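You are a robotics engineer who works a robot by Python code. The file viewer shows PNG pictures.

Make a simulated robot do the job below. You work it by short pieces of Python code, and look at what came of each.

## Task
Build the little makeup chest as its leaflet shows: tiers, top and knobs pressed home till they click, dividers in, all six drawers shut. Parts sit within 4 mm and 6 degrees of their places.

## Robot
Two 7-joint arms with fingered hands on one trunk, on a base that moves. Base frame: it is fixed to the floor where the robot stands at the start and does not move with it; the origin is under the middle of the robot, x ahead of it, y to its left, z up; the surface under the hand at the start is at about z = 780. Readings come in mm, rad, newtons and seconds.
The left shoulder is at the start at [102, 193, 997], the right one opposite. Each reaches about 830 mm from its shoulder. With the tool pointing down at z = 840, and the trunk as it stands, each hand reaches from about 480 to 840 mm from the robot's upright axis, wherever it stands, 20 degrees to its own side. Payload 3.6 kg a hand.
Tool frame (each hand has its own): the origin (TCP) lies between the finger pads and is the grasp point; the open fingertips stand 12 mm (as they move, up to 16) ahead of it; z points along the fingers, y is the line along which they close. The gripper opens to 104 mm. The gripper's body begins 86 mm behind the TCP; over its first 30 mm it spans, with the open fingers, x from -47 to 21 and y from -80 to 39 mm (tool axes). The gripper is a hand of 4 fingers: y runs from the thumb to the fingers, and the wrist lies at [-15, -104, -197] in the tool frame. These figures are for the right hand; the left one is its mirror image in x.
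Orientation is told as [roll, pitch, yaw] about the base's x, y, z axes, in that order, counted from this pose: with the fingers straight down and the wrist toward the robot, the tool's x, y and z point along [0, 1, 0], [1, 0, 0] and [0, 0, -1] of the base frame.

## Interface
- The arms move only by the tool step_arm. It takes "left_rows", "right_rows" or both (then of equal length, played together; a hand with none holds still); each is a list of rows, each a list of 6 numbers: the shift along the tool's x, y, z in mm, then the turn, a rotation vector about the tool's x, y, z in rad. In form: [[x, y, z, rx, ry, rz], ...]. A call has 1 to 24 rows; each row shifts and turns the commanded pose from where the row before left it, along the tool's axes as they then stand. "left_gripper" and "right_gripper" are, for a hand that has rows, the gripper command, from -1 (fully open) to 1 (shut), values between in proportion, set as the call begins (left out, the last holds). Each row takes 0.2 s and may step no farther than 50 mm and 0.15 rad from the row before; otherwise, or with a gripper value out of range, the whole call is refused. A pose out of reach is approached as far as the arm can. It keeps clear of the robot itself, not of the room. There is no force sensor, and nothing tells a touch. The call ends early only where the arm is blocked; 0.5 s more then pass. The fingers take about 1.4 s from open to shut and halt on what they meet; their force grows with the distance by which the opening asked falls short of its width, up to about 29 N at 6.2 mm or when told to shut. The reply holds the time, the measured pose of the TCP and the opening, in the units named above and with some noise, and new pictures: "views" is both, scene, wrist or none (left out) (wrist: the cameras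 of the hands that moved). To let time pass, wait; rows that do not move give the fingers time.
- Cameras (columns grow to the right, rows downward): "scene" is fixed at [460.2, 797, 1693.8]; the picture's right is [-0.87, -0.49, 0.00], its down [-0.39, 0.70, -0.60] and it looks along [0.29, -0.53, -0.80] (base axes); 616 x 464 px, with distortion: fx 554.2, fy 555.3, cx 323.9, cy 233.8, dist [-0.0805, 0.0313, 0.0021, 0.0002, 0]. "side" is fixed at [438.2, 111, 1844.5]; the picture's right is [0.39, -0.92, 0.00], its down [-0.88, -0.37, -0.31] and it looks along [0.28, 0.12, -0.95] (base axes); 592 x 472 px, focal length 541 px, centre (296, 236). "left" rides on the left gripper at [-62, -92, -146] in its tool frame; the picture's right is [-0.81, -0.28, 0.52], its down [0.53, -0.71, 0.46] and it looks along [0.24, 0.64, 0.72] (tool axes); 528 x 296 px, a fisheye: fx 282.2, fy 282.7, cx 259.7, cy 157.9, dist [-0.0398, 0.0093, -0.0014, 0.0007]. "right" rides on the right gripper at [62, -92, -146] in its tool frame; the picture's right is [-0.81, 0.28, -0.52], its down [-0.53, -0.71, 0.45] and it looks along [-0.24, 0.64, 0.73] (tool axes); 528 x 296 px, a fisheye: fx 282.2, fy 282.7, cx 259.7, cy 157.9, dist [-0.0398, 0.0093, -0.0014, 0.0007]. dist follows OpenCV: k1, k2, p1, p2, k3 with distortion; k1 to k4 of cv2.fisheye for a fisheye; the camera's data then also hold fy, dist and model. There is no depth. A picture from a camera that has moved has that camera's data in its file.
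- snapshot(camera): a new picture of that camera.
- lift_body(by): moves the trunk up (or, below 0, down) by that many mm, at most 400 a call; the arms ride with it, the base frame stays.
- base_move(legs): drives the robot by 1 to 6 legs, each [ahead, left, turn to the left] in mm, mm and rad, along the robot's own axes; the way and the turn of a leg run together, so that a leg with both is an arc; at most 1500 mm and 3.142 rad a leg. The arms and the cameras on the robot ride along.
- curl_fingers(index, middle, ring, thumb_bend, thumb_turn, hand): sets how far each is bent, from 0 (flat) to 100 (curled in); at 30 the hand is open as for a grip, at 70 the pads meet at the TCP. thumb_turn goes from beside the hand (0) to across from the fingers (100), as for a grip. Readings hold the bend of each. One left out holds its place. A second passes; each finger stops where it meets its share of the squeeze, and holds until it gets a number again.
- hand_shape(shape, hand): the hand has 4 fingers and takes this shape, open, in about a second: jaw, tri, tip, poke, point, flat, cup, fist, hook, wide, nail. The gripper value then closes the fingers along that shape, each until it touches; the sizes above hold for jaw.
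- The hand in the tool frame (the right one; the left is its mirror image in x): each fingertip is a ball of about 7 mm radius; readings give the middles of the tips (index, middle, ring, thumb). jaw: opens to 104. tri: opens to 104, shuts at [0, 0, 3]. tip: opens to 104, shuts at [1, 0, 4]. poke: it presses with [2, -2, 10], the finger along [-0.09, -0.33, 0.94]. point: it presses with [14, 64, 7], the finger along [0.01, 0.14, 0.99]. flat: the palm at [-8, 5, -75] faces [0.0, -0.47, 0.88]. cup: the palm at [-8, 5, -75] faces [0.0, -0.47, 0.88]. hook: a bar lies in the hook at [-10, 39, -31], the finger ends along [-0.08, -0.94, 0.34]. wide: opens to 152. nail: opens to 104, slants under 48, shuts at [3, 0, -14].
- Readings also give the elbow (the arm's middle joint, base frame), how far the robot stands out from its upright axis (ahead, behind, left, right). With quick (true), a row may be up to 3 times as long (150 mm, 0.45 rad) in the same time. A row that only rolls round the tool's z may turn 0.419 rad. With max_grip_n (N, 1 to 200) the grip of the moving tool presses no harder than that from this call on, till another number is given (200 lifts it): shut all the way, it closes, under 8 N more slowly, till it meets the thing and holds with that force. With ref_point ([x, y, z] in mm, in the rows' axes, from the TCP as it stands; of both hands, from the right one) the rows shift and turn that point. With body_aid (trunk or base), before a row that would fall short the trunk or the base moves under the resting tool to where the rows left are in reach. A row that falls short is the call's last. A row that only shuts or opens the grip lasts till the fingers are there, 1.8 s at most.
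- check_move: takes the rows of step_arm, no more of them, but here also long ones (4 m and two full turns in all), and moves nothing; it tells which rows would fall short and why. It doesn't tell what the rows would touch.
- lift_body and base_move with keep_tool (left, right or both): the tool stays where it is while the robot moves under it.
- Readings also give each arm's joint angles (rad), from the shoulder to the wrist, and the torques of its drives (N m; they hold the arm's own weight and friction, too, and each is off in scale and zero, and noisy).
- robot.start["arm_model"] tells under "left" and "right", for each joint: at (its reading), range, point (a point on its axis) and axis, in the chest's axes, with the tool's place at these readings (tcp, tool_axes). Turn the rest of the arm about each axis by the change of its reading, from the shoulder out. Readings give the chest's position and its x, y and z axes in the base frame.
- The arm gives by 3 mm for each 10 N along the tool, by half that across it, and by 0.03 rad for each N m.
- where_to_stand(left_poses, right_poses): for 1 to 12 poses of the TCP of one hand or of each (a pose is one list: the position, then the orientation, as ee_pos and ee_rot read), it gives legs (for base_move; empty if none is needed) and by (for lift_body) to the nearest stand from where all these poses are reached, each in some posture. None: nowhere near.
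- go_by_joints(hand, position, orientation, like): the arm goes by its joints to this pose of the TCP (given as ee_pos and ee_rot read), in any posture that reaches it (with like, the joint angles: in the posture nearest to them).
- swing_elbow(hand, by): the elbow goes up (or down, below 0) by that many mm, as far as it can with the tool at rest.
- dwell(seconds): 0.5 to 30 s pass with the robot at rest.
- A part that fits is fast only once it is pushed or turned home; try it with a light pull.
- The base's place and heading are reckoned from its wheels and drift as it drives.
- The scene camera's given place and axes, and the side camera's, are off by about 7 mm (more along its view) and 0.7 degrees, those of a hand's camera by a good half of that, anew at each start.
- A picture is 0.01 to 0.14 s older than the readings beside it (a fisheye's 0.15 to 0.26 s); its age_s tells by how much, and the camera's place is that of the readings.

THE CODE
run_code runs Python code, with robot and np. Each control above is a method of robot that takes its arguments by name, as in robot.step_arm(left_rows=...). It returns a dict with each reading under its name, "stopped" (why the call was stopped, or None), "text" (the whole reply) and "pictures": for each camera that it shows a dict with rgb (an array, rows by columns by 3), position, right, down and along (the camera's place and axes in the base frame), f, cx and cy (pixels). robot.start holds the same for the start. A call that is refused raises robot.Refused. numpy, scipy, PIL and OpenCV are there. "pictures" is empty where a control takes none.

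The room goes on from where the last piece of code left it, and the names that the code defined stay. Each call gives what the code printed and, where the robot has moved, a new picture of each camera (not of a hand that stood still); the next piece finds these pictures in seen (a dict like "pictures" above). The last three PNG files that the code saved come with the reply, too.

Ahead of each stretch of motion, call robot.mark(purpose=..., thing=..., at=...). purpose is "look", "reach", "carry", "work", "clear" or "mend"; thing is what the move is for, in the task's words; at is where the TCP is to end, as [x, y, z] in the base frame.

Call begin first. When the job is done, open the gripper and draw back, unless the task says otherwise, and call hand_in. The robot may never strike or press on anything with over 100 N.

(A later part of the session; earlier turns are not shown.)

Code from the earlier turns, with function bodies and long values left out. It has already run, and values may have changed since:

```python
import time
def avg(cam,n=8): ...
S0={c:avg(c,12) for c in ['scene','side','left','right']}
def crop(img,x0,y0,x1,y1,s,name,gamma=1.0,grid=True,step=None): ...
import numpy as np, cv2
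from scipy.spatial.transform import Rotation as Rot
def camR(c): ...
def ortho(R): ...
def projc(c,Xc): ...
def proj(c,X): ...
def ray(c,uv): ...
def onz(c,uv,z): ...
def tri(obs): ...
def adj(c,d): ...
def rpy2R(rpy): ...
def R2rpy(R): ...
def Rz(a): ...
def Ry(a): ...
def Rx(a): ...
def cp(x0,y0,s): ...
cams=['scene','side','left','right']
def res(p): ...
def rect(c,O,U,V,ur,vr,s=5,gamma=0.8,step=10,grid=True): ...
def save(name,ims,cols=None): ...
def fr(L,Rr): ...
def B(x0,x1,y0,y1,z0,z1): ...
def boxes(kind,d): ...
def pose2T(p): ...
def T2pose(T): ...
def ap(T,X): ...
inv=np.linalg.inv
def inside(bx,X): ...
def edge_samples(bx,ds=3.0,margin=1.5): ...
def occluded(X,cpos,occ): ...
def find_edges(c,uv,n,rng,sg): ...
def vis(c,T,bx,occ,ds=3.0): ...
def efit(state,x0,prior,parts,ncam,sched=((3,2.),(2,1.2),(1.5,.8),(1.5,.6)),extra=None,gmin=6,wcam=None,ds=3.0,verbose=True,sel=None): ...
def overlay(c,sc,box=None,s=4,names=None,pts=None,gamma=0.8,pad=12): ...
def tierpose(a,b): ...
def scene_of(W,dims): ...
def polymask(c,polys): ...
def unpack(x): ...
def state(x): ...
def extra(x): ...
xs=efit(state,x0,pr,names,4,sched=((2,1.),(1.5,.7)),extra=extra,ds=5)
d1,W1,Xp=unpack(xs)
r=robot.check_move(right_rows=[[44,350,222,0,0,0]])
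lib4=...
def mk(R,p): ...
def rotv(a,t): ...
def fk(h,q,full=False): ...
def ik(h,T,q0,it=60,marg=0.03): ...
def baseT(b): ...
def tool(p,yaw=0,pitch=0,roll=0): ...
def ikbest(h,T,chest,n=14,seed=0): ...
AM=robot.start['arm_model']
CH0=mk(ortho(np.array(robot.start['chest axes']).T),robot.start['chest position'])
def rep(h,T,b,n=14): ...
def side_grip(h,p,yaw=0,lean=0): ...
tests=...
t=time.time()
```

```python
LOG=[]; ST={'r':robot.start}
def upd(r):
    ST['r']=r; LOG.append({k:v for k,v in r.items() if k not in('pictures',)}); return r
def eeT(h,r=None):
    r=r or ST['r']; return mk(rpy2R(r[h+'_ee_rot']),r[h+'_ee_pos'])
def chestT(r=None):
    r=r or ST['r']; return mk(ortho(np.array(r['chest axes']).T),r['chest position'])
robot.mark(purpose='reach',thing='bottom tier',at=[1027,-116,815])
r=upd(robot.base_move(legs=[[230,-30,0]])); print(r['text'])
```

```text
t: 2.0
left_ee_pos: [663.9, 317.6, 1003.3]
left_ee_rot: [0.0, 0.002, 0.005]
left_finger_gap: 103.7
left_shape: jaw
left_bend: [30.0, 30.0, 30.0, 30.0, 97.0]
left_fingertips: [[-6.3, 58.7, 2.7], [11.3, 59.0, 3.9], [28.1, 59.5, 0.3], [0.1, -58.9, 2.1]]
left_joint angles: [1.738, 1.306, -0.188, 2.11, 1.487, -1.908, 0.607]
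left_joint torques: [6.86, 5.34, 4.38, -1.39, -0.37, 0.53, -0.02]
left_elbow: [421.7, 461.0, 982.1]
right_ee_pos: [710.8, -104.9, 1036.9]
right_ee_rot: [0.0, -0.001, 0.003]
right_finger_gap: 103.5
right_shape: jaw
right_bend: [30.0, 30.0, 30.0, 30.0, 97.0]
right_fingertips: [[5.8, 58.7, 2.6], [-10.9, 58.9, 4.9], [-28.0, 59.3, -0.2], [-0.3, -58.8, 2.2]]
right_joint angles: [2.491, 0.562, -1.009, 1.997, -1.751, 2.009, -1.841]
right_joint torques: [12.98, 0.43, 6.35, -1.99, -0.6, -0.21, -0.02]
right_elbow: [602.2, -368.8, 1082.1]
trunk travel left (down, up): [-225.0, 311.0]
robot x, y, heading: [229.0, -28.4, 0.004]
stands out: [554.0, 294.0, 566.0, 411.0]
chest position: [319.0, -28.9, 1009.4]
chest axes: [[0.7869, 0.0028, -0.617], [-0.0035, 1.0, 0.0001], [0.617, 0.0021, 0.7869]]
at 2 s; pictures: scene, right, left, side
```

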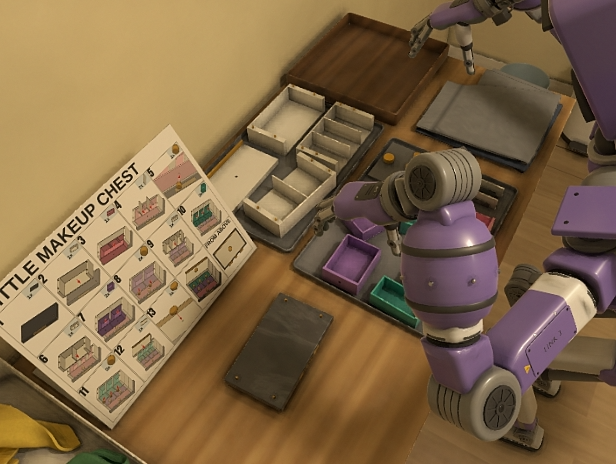

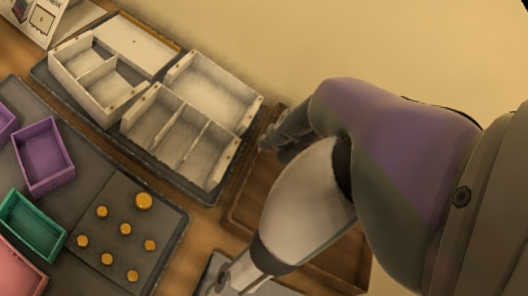

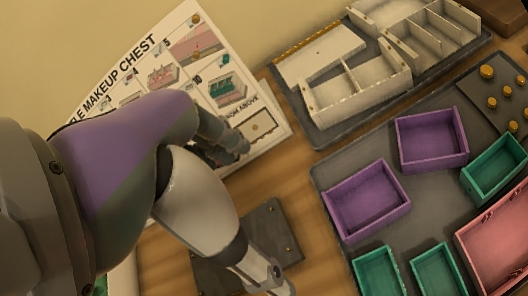

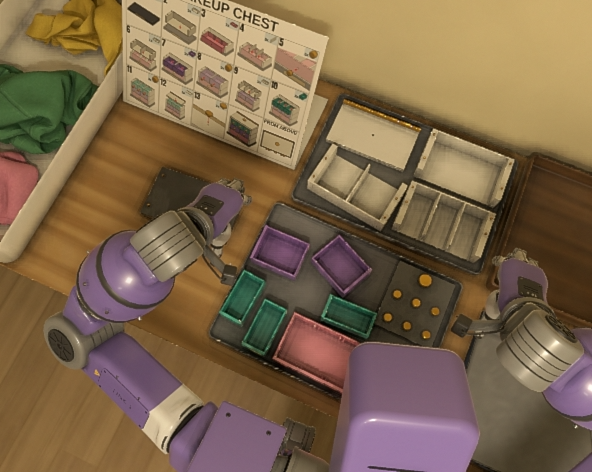

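```python
def look(cams_,n=4):
    return {c:avg(c,n) for c in cams_}
S1=look(['left','right'],4); S1['r']=ST['r']
s=avg('scene',3)
crop(s,440,130,616,464,4,'a.png',0.6,step=20)
for h in['left','right']:
    c=S1[h]; Tc=mk(ortho(camR(c)).T,c['position']); Tc0=mk(ortho(camR(S0[h])).T,S0[h]['position'])
    print(h,T2pose(inv(eeT(h))@Tc),T2pose(inv(eeT(h,robot.start))@Tc0))
    print('  fk',T2pose(inv(chestT()@fk(h,ST['r'][h+'_joint angles']))@Tc),T2pose(inv(CH0@fk(h,robot.start[h+'_joint angles']))@Tc0))
    print('  motion',T2pose(Tc@inv(Tc0)))
print(T2pose(chestT()@inv(CH0)))
```

```text
left [ -62.34  -92.1  -145.62 -161.29  -31.2    32.28] [ -63.75  -92.17 -147.32 -161.21  -31.11   32.08]
  fk [ -63.06  -92.06 -146.58 -161.3   -31.21   32.17] [ -64.09  -92.38 -146.17 -161.33  -31.14   32.21]
  motion [232.73 -27.07  -0.22   0.2    0.04   0.09]
right [  62.18  -91.67 -146.59  161.18   31.14   32.16] [  61.5   -90.71 -147.38  161.21   31.18   32.09]
  fk [  62.09  -91.84 -145.7   161.2    31.16   32.09] [  61.92  -91.3  -145.95  161.21   31.2    32.06]
  motion [232.26 -28.81  -0.56   0.23   0.02   0.06]
[232.6  -29.81  -0.26   0.2    0.03   0.01]
at 2 s; pictures: a.png
```

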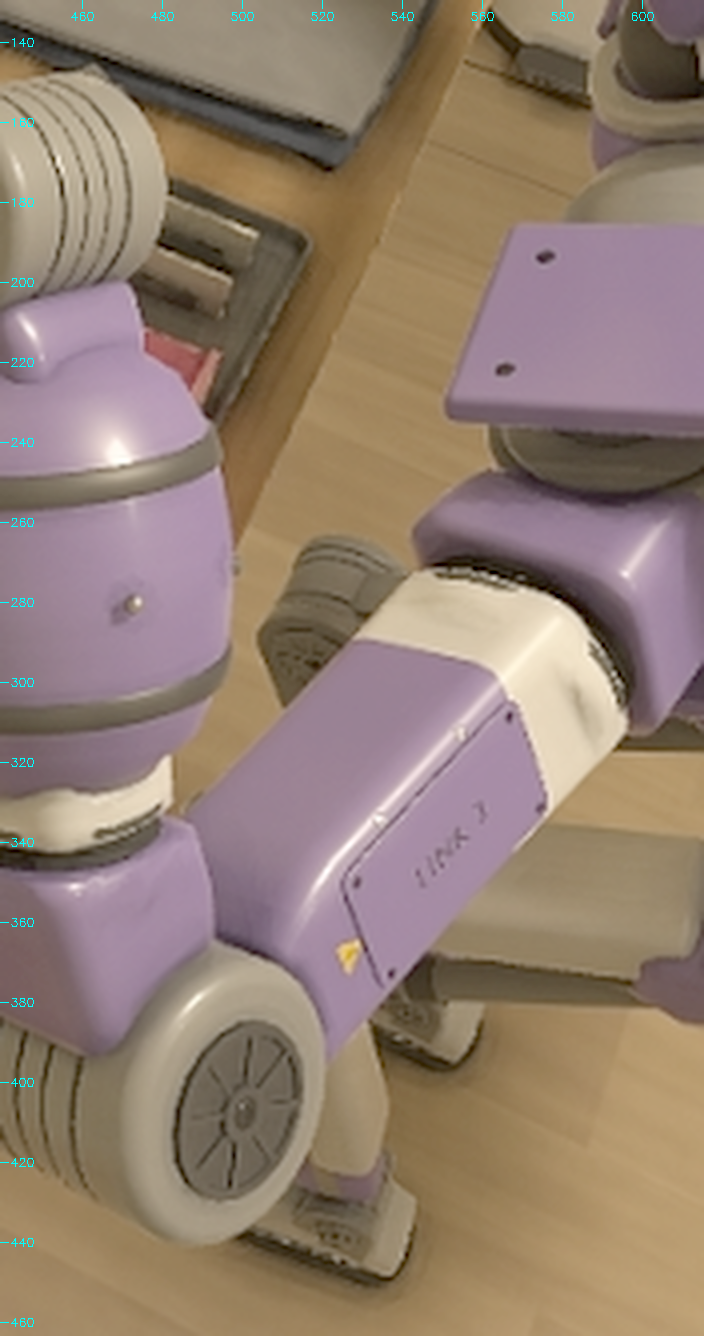

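```python
r=upd(robot.base_move(legs=[[115,0,0]])); print(r['text'])
S2=look(['left','right'],4); S2['r']=ST['r']
```

```text
t: 3.6
left_ee_pos: [778.9, 317.9, 1002.3]
left_ee_rot: [0.0, 0.002, 0.005]
left_finger_gap: 103.7
left_shape: jaw
left_bend: [30.0, 30.0, 30.0, 30.0, 97.0]
left_fingertips: [[-6.3, 58.7, 2.7], [11.3, 59.0, 3.9], [28.1, 59.5, 0.3], [0.1, -58.9, 2.1]]
left_joint angles: [1.738, 1.306, -0.188, 2.11, 1.487, -1.908, 0.607]
left_joint torques: [6.96, 5.23, 4.46, -1.36, -0.36, 0.53, -0.02]
left_elbow: [540.6, 462.1, 982.6]
right_ee_pos: [826.0, -105.0, 1037.8]
right_ee_rot: [0.0, -0.001, 0.005]
right_finger_gap: 103.8
right_shape: jaw
right_bend: [30.0, 30.0, 30.0, 30.0, 97.0]
right_fingertips: [[5.8, 58.7, 2.6], [-10.9, 58.9, 4.9], [-28.0, 59.3, -0.2], [-0.3, -58.8, 2.2]]
right_joint angles: [2.491, 0.562, -1.009, 1.997, -1.751, 2.009, -1.841]
right_joint torques: [13.42, 0.36, 5.71, -1.7, -0.58, -0.22, 0.02]
right_elbow: [715.5, -364.9, 1080.2]
trunk travel left (down, up): [-225.0, 311.0]
robot x, y, heading: [348.1, -31.7, -0.002]
stands out: [554.0, 294.0, 566.0, 411.0]
chest position: [433.8, -28.4, 1009.4]
chest axes: [[0.7869, 0.0031, -0.617], [-0.0039, 1.0, 0.0], [0.617, 0.0024, 0.7869]]
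at 4 s; pictures: scene, right, left, side
```

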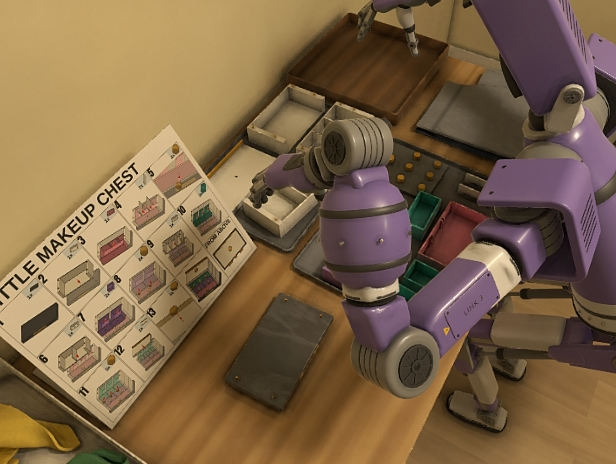

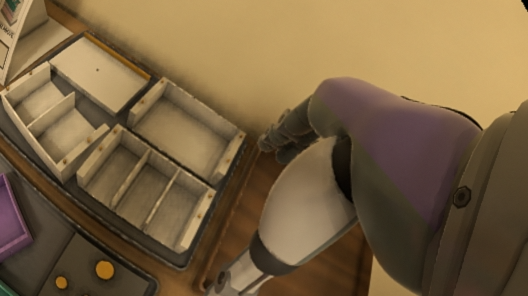

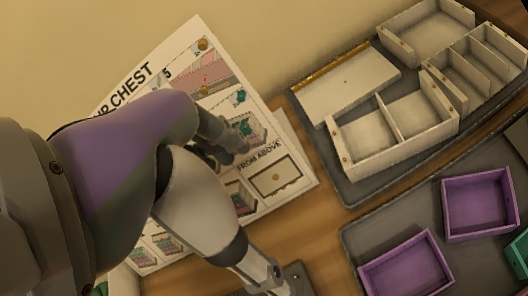

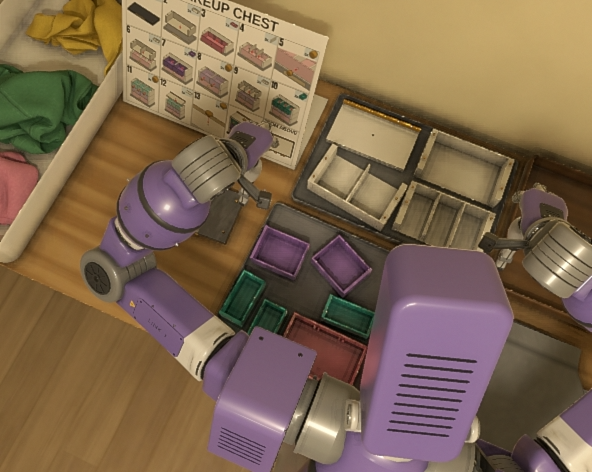

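```python
def jpath(h,q0,q1,chest,n=10):
    for s in np.linspace(0,1,n+1):
        q=np.array(q0)*(1-s)+np.array(q1)*s; T,P,A=fk(h,q,True); T=chest@T
        pts=ap(T,[[0,74,0],[0,-68,0],[0,0,11],[62*(1 if h=='right' else -1),-92,-146]])
        print(round(s,1),T[:3,3].round(),'max x',pts[:,0].max().round(),'min z',pts[:,2].min().round(),'elb',ap(chest,P[3]).round(),'wr',ap(chest,P[5]).round())
ch=chestT()
Tm=side_grip('right',[900,-116,950],-1.4,15)
o=ikbest('right',Tm,ch,30)
for a,q,e in o: print(round(a,2),q,e)
qa=[x for x in o if x[1][4]>0 and x[1][5]<0][0][1]
jpath('right',ST['r']['right_joint angles'],qa,ch)
```

```text
0.4 [ 2.01  0.62 -0.73  1.72  1.6  -1.61 -0.6 ] [ 714.05 -385.6   958.15]
0.32 [ 1.95  0.57 -0.64  1.72  1.54 -1.69 -0.6 ] [ 719.27 -372.5   943.46]
0.23 [-0.71  2.33  1.78  1.72 -1.21  1.22  2.46] [ 681.67 -425.81 1048.87]
0.2 [-0.84  2.36  1.96  1.72  1.85 -1.32 -0.64] [ 690.54 -420.32 1023.94]
0.18 [ 1.87  0.45 -0.47  1.72  1.43 -1.83 -0.61] [ 727.73 -344.31  919.61]
0.14 [-0.13  2.42  0.96  1.72 -0.67  0.85  2.15] [ 641.68 -407.98 1160.09]
0.13 [-0.11  2.43  0.93  1.72 -0.64  0.84  2.13] [ 639.93 -405.47 1164.92]
0.13 [-0.11  2.43  0.93  1.72 -0.64  0.84  2.13] [ 639.78 -405.09 1165.51]
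0.13 [-0.1   2.44  0.92  1.72  2.51 -0.83 -1.02] [ 639.15 -404.27 1167.1 ]
0.07 [-1.08  2.47  2.31  1.72  1.66 -1.54 -0.6 ] [ 709.01 -396.    972.29]
0.04 [ 2.93  0.76 -2.06  1.72  2.36 -0.9  -0.92] [ 647.79 -415.47 1143.16]
0.03 [ 1.81  0.32 -0.32  1.72 -1.84  1.98  2.5 ] [ 734.63 -310.2   900.21]
0.03 [ 0.03  2.54  0.71  1.72  2.76 -0.76 -1.21] [ 627.77 -382.36 1198.64]
0.03 [ 0.03  2.54  0.71  1.72 -0.38  0.76  1.93] [ 627.83 -382.36 1198.59]
0.03 [ 0.03  2.54  0.71  1.72 -0.38  0.76  1.93] [ 627.81 -382.36 1198.61]
0.03 [ 0.03  2.54  0.71  1.72 -0.38  0.76  1.93] [ 627.82 -382.36 1198.6 ]
0.03 [ 0.03  2.54  0.71  1.72 -0.38  0.76  1.93] [ 627.84 -382.36 1198.59]
0.0 [ 826. -104. 1038.] max x 900.0 min z 1027.0 elb [ 715. -365. 1082.] wr [ 721. -120. 1235.]
0.1 [ 772.  -18. 1039.] max x 841.0 min z 1022.0 elb [ 718. -367. 1070.] wr [ 736. -128. 1231.]
0.2 [ 709.   41. 1096.] max x 767.0 min z 1065.0 elb [ 720. -369. 1057.] wr [ 751. -136. 1226.]
0.3 [ 681.   60. 1195.] max x 764.0 min z 1158.0 elb [ 721. -371. 1045.] wr [ 766. -145. 1219.]
0.4 [ 714.   41. 1298.] max x 817.0 min z 1263.0 elb [ 722. -373. 1032.] wr [ 781. -155. 1212.]
0.5 [ 803.   -2. 1357.] max x 869.0 min z 1255.0 elb [ 722. -375. 1019.] wr [ 796. -164. 1204.]
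0.6 [ 916.  -47. 1344.] max x 921.0 min z 1198.0 elb [ 722. -377. 1007.] wr [ 810. -175. 1194.]
0.7 [1004.  -78. 1260.] max x 1014.0 min z 1136.0 elb [ 721. -379.  995.] wr [ 823. -185. 1183.]
0.8 [1031.  -91. 1139.] max x 1042.0 min z 1090.0 elb [ 719. -381.  982.] wr [ 837. -196. 1171.]
0.9 [ 989.  -98. 1023.] max x 997.0 min z 1015.0 elb [ 717. -384.  970.] wr [ 849. -208. 1158.]
1.0 [ 900. -116.  950.] max x 903.0 min z 939.0 elb [ 714. -386.  958.] wr [ 861. -220. 1144.]
at 4 s; pictures: none, as the robot has not moved
```

```python
Tm=side_grip('right',[850,-125,985],-20,20)
o=ikbest('right',Tm,ch,40)
for a,q,e in o[:12]: print(round(a,2),q,e)
cand=[x for x in o if x[1][4]>0 and x[1][5]<0 and x[1][0]>1]
qa=cand[0][1]
q,e=ik('right',inv(ch)@Tm,[2.4,.7,-1.3,1.9,1.8,-1.3,-.3]); print(q,e)
robot.mark(purpose='reach',thing='bottom tier',at=[1027,-116,815])
try:
    r=upd(robot.go_by_joints(hand='right',position=Tm[:3,3].tolist(),orientation=R2rpy(Tm[:3,:3]).tolist(),like=q.tolist())); print(r['text'])
except robot.Refused as e: print('refused',e)
```

```text
0.46 [ 2.4   0.88 -1.13  2.05  1.63 -1.36 -0.09] [ 665.85 -443.46 1044.09]
0.31 [-0.71  2.25  1.96  2.05  1.64 -1.33 -0.09] [ 662.49 -445.31 1050.16]
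0.27 [ 0.05  2.29  1.03  2.05  1.99 -0.83 -0.24] [ 593.01 -438.41 1171.78]
0.24 [ 2.    0.62 -0.59  2.05  1.4  -1.77 -0.12] [ 711.78 -389.22  958.35]
0.22 [ 0.16  2.34  0.89  2.05  2.09 -0.74 -0.3 ] [ 580.63 -428.18 1192.64]
0.2 [ 0.2   2.37  0.83  2.05  2.14 -0.7  -0.33] [ 575.12 -422.75 1201.72]
0.2 [ 1.97  0.59 -0.55  2.05  1.38 -1.81 -0.12] [ 715.78 -380.79  950.63]
0.19 [ 0.21  2.38  0.82  2.05  2.15 -0.69 -0.34] [ 573.87 -421.24 1203.94]
0.18 [ 0.23  2.39  0.8   2.05  2.17 -0.68 -0.35] [ 572.1  -419.25 1206.89]
0.18 [ 0.23  2.39  0.79  2.05 -0.97  0.68  2.78] [ 571.57 -418.64 1207.77]
0.17 [ 0.23  2.39  0.78  2.05  2.18 -0.67 -0.36] [ 570.91 -417.88 1208.86]
0.17 [ 0.17  2.35  0.87  2.05 -1.04  0.73  2.83] [ 578.69 -426.3  1195.89]
[ 2.5   0.91 -1.27  2.05  1.67 -1.28 -0.1 ] 0.0007983125843871251
t: 8.6
left_ee_pos: [778.9, 317.9, 1002.6]
left_ee_rot: [0.0, 0.002, 0.005]
left_finger_gap: 103.7
left_shape: jaw
left_bend: [30.0, 30.0, 30.0, 30.0, 97.0]
left_fingertips: [[-6.3, 58.7, 2.7], [11.3, 59.0, 3.9], [28.1, 59.5, 0.3], [0.1, -58.9, 2.1]]
left_joint angles: [1.717, 1.306, -0.178, 2.115, 1.484, -1.902, 0.607]
left_joint torques: [6.28, 5.65, 4.43, -1.31, -0.35, 0.65, -0.02]
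left_elbow: [536.4, 465.1, 980.9]
right_ee_pos: [851.4, -125.5, 983.7]
right_ee_rot: [-0.35, 0.002, 1.218]
right_finger_gap: 103.9
right_shape: jaw
right_bend: [30.0, 30.0, 30.0, 30.0, 97.0]
right_fingertips: [[5.8, 58.7, 2.6], [-10.9, 58.9, 4.9], [-28.9, 59.6, -0.6], [-0.3, -58.8, 2.2]]
right_joint angles: [2.447, 0.894, -1.21, 2.054, 1.641, -1.311, -0.091]
right_joint torques: [11.85, -0.44, 7.32, -1.32, -0.32, 0.65, 0.07]
right_elbow: [659.2, -446.3, 1055.4]
trunk travel left (down, up): [-225.0, 311.0]
robot x, y, heading: [348.6, -31.7, -0.002]
stands out: [558.0, 294.0, 566.0, 489.0]
chest position: [433.1, -30.3, 1012.0]
chest axes: [[0.7884, 0.0031, -0.6151], [-0.0039, 1.0, 0.0], [0.6151, 0.0024, 0.7884]]
at 9 s; pictures: scene, right, side
```

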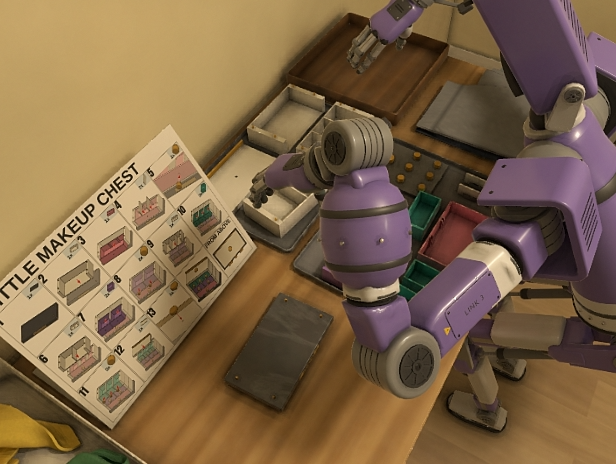

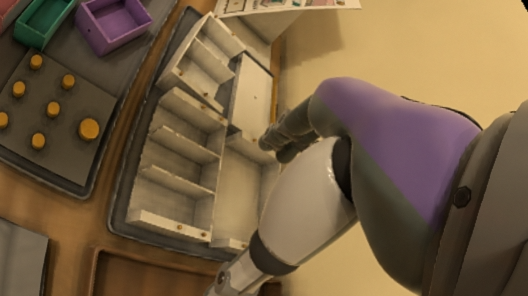

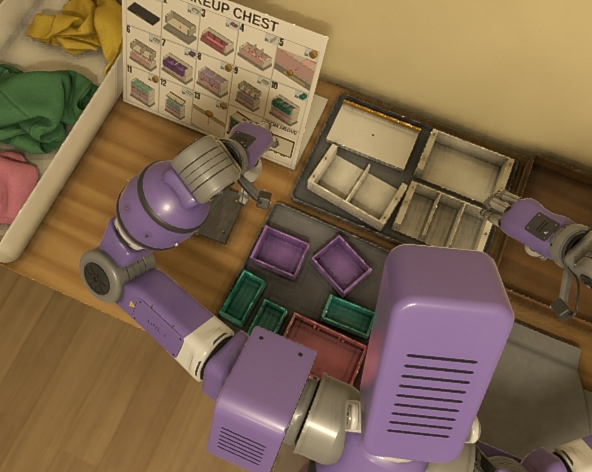

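```python
lib5='''
from scipy.spatial.transform import Slerp
def interp(A,Bm,s):
    rv=Rot.from_matrix(A[:3,:3].T@Bm[:3,:3]).as_rotvec()
    return mk(A[:3,:3]@Rot.from_rotvec(rv*s).as_matrix(),A[:3,3]*(1-s)+Bm[:3,3]*s)
def dist(A,Bm): return np.linalg.norm(A[:3,3]-Bm[:3,3]),np.linalg.norm(Rot.from_matrix(A[:3,:3].T@Bm[:3,:3]).as_rotvec())
def rows_of(T0,Ts):
    o=[]
    for T in Ts:
        d=inv(T0)@T; o.append([float(v) for v in np.r_[d[:3,3],Rot.from_matrix(d[:3,:3]).as_rotvec()]]); T0=T
    return o
def plan(ways,v=35,w=0.12,blend=0.35,ease=True):
    "ways {hand:[T1..Tn]} equal length; v,w scalar or per segment; corners rounded"
    hs=list(ways); n=len(ways[hs[0]]); P={h:[CMD[h]]+list(ways[h]) for h in hs}
    v=np.broadcast_to(v,n); w=np.broadcast_to(w,n)
    c=np.array([max(max(dist(P[h][i],P[h][i+1])[0]/v[i],dist(P[h][i],P[h][i+1])[1]/w[i],1e-3) for h in hs) for i in range(n)])
    cum=np.r_[0,np.cumsum(c)]; tot=cum[-1]
    def lin(h,u):
        i=min(max(np.searchsorted(cum,u,side='right')-1,0),n-1); return interp(P[h][i],P[h][i+1],(u-cum[i])/c[i])
    def at(h,u):
        for i in range(1,n):
            b=min(blend*min(c[i-1],c[i]),2.0)
            if b>0 and abs(u-cum[i])<b:
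                s=(u-cum[i]+b)/(2*b); A=lin(h,cum[i]-b);Bm=lin(h,cum[i]+b)
                return interp(interp(A,P[h][i],s),interp(P[h][i],Bm,s),s)
        return lin(h,u)
    N=max(1,int(np.ceil(tot-1e-6)))
    st=np.ones(N)
    if ease and N>=3: st=np.r_[.55,np.ones(N-1),.45]
    us=np.cumsum(st)/st.sum()*tot
    return {h:[at(h,u) for u in us] for h in hs}
def run(paths,grip=None,views='none',hold=0,show=True,**kw):
    hs=list(paths); paths={h:list(p)+[p[-1]]*hold for h,p in paths.items()}; N=len(paths[hs[0]]); r=None
    k=int(np.ceil(N/24)); cuts=np.linspace(0,N,k+1).round().astype(int)
    for a,b in zip(cuts[:-1],cuts[1:]):
        args={h+'_rows':rows_of(CMD[h],paths[h][a:b]) for h in hs}
        if grip and a==0: args.update({h+'_gripper':float(g) for h,g in grip.items()})
        r=upd(robot.step_arm(views=views,**args,**kw))
        for h in hs: CMD[h]=paths[h][b-1]
        if r['stopped']:
            print('STOPPED',r['stopped']); print(r['text']); break
    if show: status(hs)
    return r
def status(hs=('left','right')):
    r=ST['r']
    for h in hs:
        T=eeT(h); print(f"t{r['t']}",h,'pos',T[:3,3],'err',T[:3,3]-CMD[h][:3,3],np.degrees(Rot.from_matrix(T[:3,:3]@CMD[h][:3,:3].T).as_rotvec()),'gap',r[h+'_finger_gap'],'q',np.round(r[h+'_joint angles'],2).tolist(),'elb',r[h+'_elbow'])
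def check(paths):
    N=len(next(iter(paths.values()))); idx=np.unique(np.linspace(0,N-1,min(N,24)).round().astype(int))
    print(N,'rows:',robot.check_move(**{h+'_rows':rows_of(CMD[h],[p[i] for i in idx]) for h,p in paths.items()})['text'])
def gval(gap,full=104.): return 1-2*gap/full
def camT(c): return mk(ortho(camR(c)).T,c['position'])
def setcam(c,T):
    c=dict(c); c['position']=T[:3,3].copy(); c['right'],c['down'],c['along']=T[:3,:3].T; return c
def sh(T,d): 
    T=T.copy(); T[:3,3]+=d; return T
'''
exec(lib5); open('lib.py','a').write(lib5)
S3=look(['left','right'],4); S3['r']=ST['r']
smp=[]
for S,r in[(S0,robot.start),(S1,S1['r']),(S2,S2['r']),(S3,S3['r'])]:
    for h in['left','right']:
        p=T2pose(inv(eeT(h,r))@camT(S[h])); 
        if h=='left': p=p*[-1,1,1,-1,-1,1]
        smp.append(p); print(h,p)
print(np.mean(smp,0),np.std(smp,0))
print(T2pose(inv(Tm)@camT(S3['right'])))
print(T2pose(camT(S3['left'])),T2pose(camT(S2['left'])))
```

```text
left [  63.75  -92.17 -147.32  161.21   31.11   32.08]
right [  61.5   -90.71 -147.38  161.21   31.18   32.09]
left [  62.34  -92.1  -145.62  161.29   31.2    32.28]
right [  62.18  -91.67 -146.59  161.18   31.14   32.16]
left [  62.54  -93.1  -145.31  161.2    31.23   32.18]
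right [  63.46  -92.64 -147.49  161.2    31.11   32.16]
left [  62.54  -93.2  -145.21  161.21   31.24   32.22]
right [  60.58  -93.02 -147.74  161.32   31.     32.36]
[  62.36  -92.33 -146.58  161.23   31.15   32.19] [0.95 0.8  0.99 0.04 0.07 0.09]
[  60.03  -92.37 -146.25  161.36   30.99   32.14]
[ 686.3   254.9  1148.   -108.56   31.2  -147.91] [ 686.4   254.9  1147.8  -108.58   31.19 -147.95]
at 9 s; pictures: none, as the robot has not moved
```

```python
TCn={'right':pose2T([62.3,-92.3,-146.3,161.23,31.15,32.19]),'left':pose2T([-62.3,-92.3,-146.3,-161.23,-31.15,32.19])}
def toolT(h,c): return camT(c)@inv(TCn[h])
CMD={'left':toolT('left',S3['left']),'right':Tm.copy()}
T1=pose2T(W1['t1'])
pre={h:side_grip(h,ap(T1,[0,84*s,100]),-1.4,12) for h,s in(('left',1),('right',-1))}
mid={'left':side_grip('left',[900,150,965],35,8),'right':side_grip('right',[935,-122,945],-10,16)}
p=plan({h:[mid[h],pre[h]] for h in pre},v=30,w=0.11)
check(p)
```

```text
17 rows: every row is in reach
left fingertips at the last pose, as now bent (base frame): [[1028.0, -6.0, 880.0], [1045.0, -7.0, 883.0], [1061.0, -8.0, 891.0], [1037.0, 111.0, 883.0]]
right fingertips at the last pose, as now bent (base frame): [[1027.0, -57.0, 879.0], [1043.0, -57.0, 882.0], [1059.0, -56.0, 889.0], [1029.0, -174.0, 881.0]]
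at 9 s; pictures: scene, side
```

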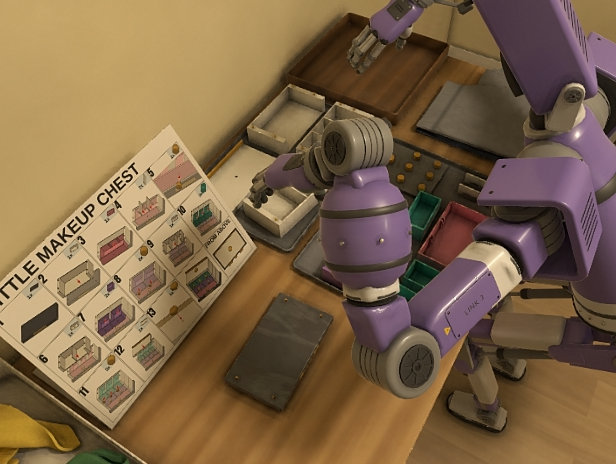

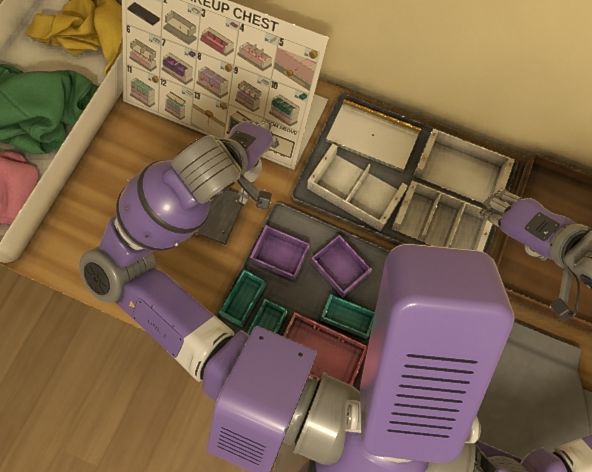

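```python
robot.mark(purpose='reach',thing='bottom tier',at=[1030,-116,813])
r=run(p,grip={'left':gval(38),'right':gval(38)})
print(r['text'])
S4=look(['left','right'],4); S4['r']=ST['r']
for h in CMD: print(h,T2pose(inv(CMD[h])@toolT(h,S4[h])))
```

```text
t12.5 left pos [1035.4   51.6  886.2] err [ 0.96 -0.8   3.17] [0.   0.03 0.13] gap 38.1 q [2.09, 0.28, -0.75, 0.88, 1.44, -1.59, -1.16] elb [752.9, 231.2, 971.0]
t12.5 right pos [1030.3 -115.3  883.5] err [0.01 0.25 0.47] [ 0.23  0.08 -0.19] gap 38.6 q [2.23, 0.44, -1.23, 0.97, 1.84, -1.35, -1.09] elb [742.0, -329.5, 1004.4]
t: 12.5
left_ee_pos: [1035.4, 51.6, 886.2]
left_ee_rot: [0.209, 0.0, -1.593]
left_finger_gap: 38.1
left_shape: jaw
left_bend: [56.0, 55.0, 55.0, 56.0, 100.0]
left_fingertips: [[-5.5, 26.3, 3.7], [10.5, 26.0, 4.3], [27.0, 27.1, -0.3], [-0.6, -26.8, 3.4]]
left_joint angles: [2.087, 0.283, -0.754, 0.876, 1.445, -1.588, -1.161]
left_joint torques: [16.38, 1.01, 4.23, 3.02, 0.4, 0.56, 0.02]
left_elbow: [752.9, 231.2, 971.0]
right_ee_pos: [1030.3, -115.3, 883.5]
right_ee_rot: [-0.208, -0.004, 1.543]
right_finger_gap: 38.6
right_shape: jaw
right_bend: [55.0, 56.0, 55.0, 55.0, 100.0]
right_fingertips: [[6.2, 25.7, 4.2], [-11.2, 26.2, 3.0], [-26.6, 27.0, -0.3], [0.3, -26.7, 2.4]]
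right_joint angles: [2.234, 0.443, -1.227, 0.974, 1.836, -1.353, -1.091]
right_joint torques: [18.64, 0.82, 5.95, 1.66, 0.33, 0.45, 0.03]
right_elbow: [742.0, -329.5, 1004.4]
left joints allow a turn about the tool's z of: [0.175, -3.316]
right joints allow a turn about the tool's z of: [3.316, -0.349]
trunk travel left (down, up): [-225.0, 311.0]
robot x, y, heading: [348.6, -31.7, -0.002]
stands out: [722.0, 295.0, 336.0, 375.0]
chest position: [434.7, -29.4, 1008.9]
chest axes: [[0.7864, 0.0031, -0.6177], [-0.0039, 1.0, 0.0], [0.6177, 0.0024, 0.7864]]
left [ 0.25  0.31 -1.5  -0.26 -0.   -0.07]
right [-0.92  0.39 -0.66  0.34  0.06 -0.06]
at 12 s; pictures: scene, right, left, side
```

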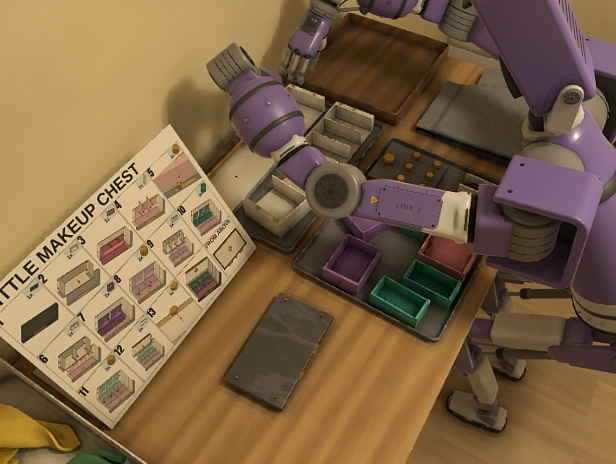

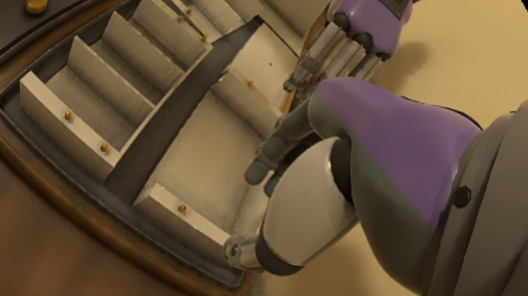

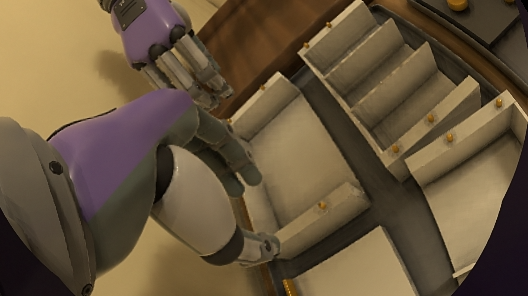

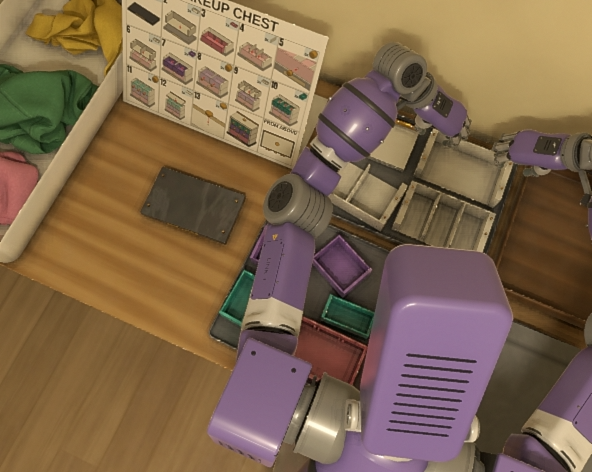

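```python
HP={'right':[(253,150),(268,118),(308,92),(322,74),(360,76),(420,100),(528,105),(528,296),(200,296),(212,268),(246,238),(258,195),(272,168)],
    'left':[(254,150),(243,128),(198,100),(185,86),(150,88),(60,120),(0,110),(0,296),(298,296),(288,262),(248,228),(235,190),(215,176)]}
HP2={'right':[(240,180),(258,135),(308,92),(322,74),(360,76),(420,100),(528,105),(528,296),(300,296),(260,280),(218,262),(218,238),(255,225),(262,195)],
    'left':[(268,180),(250,135),(198,100),(185,86),(150,88),(60,120),(0,110),(0,296),(200,296),(250,272),(284,256),(284,230),(245,222),(245,198)]}
for S in(S0,S1,S2,S3):
    for h in('left','right'): S[h]['mask']=polymask(S[h],[HP[h]])
S4['right']['mask']=polymask(S4['right'],[HP2['right'],[(280,95),(290,40),(325,0),(420,0),(400,80)]])
S4['left']['mask']=polymask(S4['left'],[HP2['left'],[(105,0),(195,0),(238,95),(220,115),(130,90)],[(528,150),(490,240),(460,296),(528,296)]])
Dc={c:xs[6*i:6*i+6] for i,c in enumerate(cams)}
dims=dict(d1); W={k:v.copy() for k,v in W1.items()}; sc=scene_of(W,dims)
def camfit(c,sc,parts=None,pr=(5,.02),sched=((7,5),(5,3),(3,2),(2,1),(1.5,.7)),gmin=4,ds=4):
    x=efit(lambda x:([adj(c,x)],sc),np.zeros(6),[pr[0]]*3+[pr[1]]*3,parts or list(sc),1,sched=sched,gmin=gmin,ds=ds); return adj(c,x),x
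FIT={}
for nm,S,h in[('1l',S1,'left'),('1r',S1,'right'),('2l',S2,'left'),('2r',S2,'right'),('3r',S3,'right'),('4l',S4,'left'),('4r',S4,'right')]:
    c=adj(S[h],Dc[h]); FIT[nm],x=camfit(c,sc); print(nm,FIT[nm]['position']-c['position'],np.degrees(Rot.from_matrix(camT(FIT[nm])[:3,:3]@camT(c)[:3,:3].T).as_rotvec()))
save('a.png',overlay(FIT['4l'],sc,(220,0,528,296),4,gamma=.6))
save('b.png',overlay(FIT['4r'],sc,(0,0,310,296),4,gamma=.6))
save('c.png',overlay(FIT['3r'],sc,(0,0,310,296),4,gamma=.6))
```

```text
n 2465 rms 0.323
1l [-2.52 -2.42 -0.31] [-0.12 -0.1  -0.13]
n 1975 rms 0.338
1r [-1.87 -1.72  0.42] [-0.01 -0.01 -0.08]
n 1859 rms 0.321
2l [-2.66 -2.38  0.64] [-0.22 -0.23 -0.1 ]
n 1612 rms 0.305
2r [-1.64 -3.1  -2.09] [-0.05 -0.07 -0.18]
n 1693 rms 0.306
3r [ 1.94  1.66 -0.09] [ 0.07 -0.12 -0.21]
n 881 rms 0.388
4l [-5.34  5.   -1.46] [-0.18  0.4   0.04]
n 929 rms 0.397
4r [ 3.17  0.17 -0.7 ] [ 0.14  0.11 -0.06]
at 12 s; pictures: a.png, b.png, c.png
```

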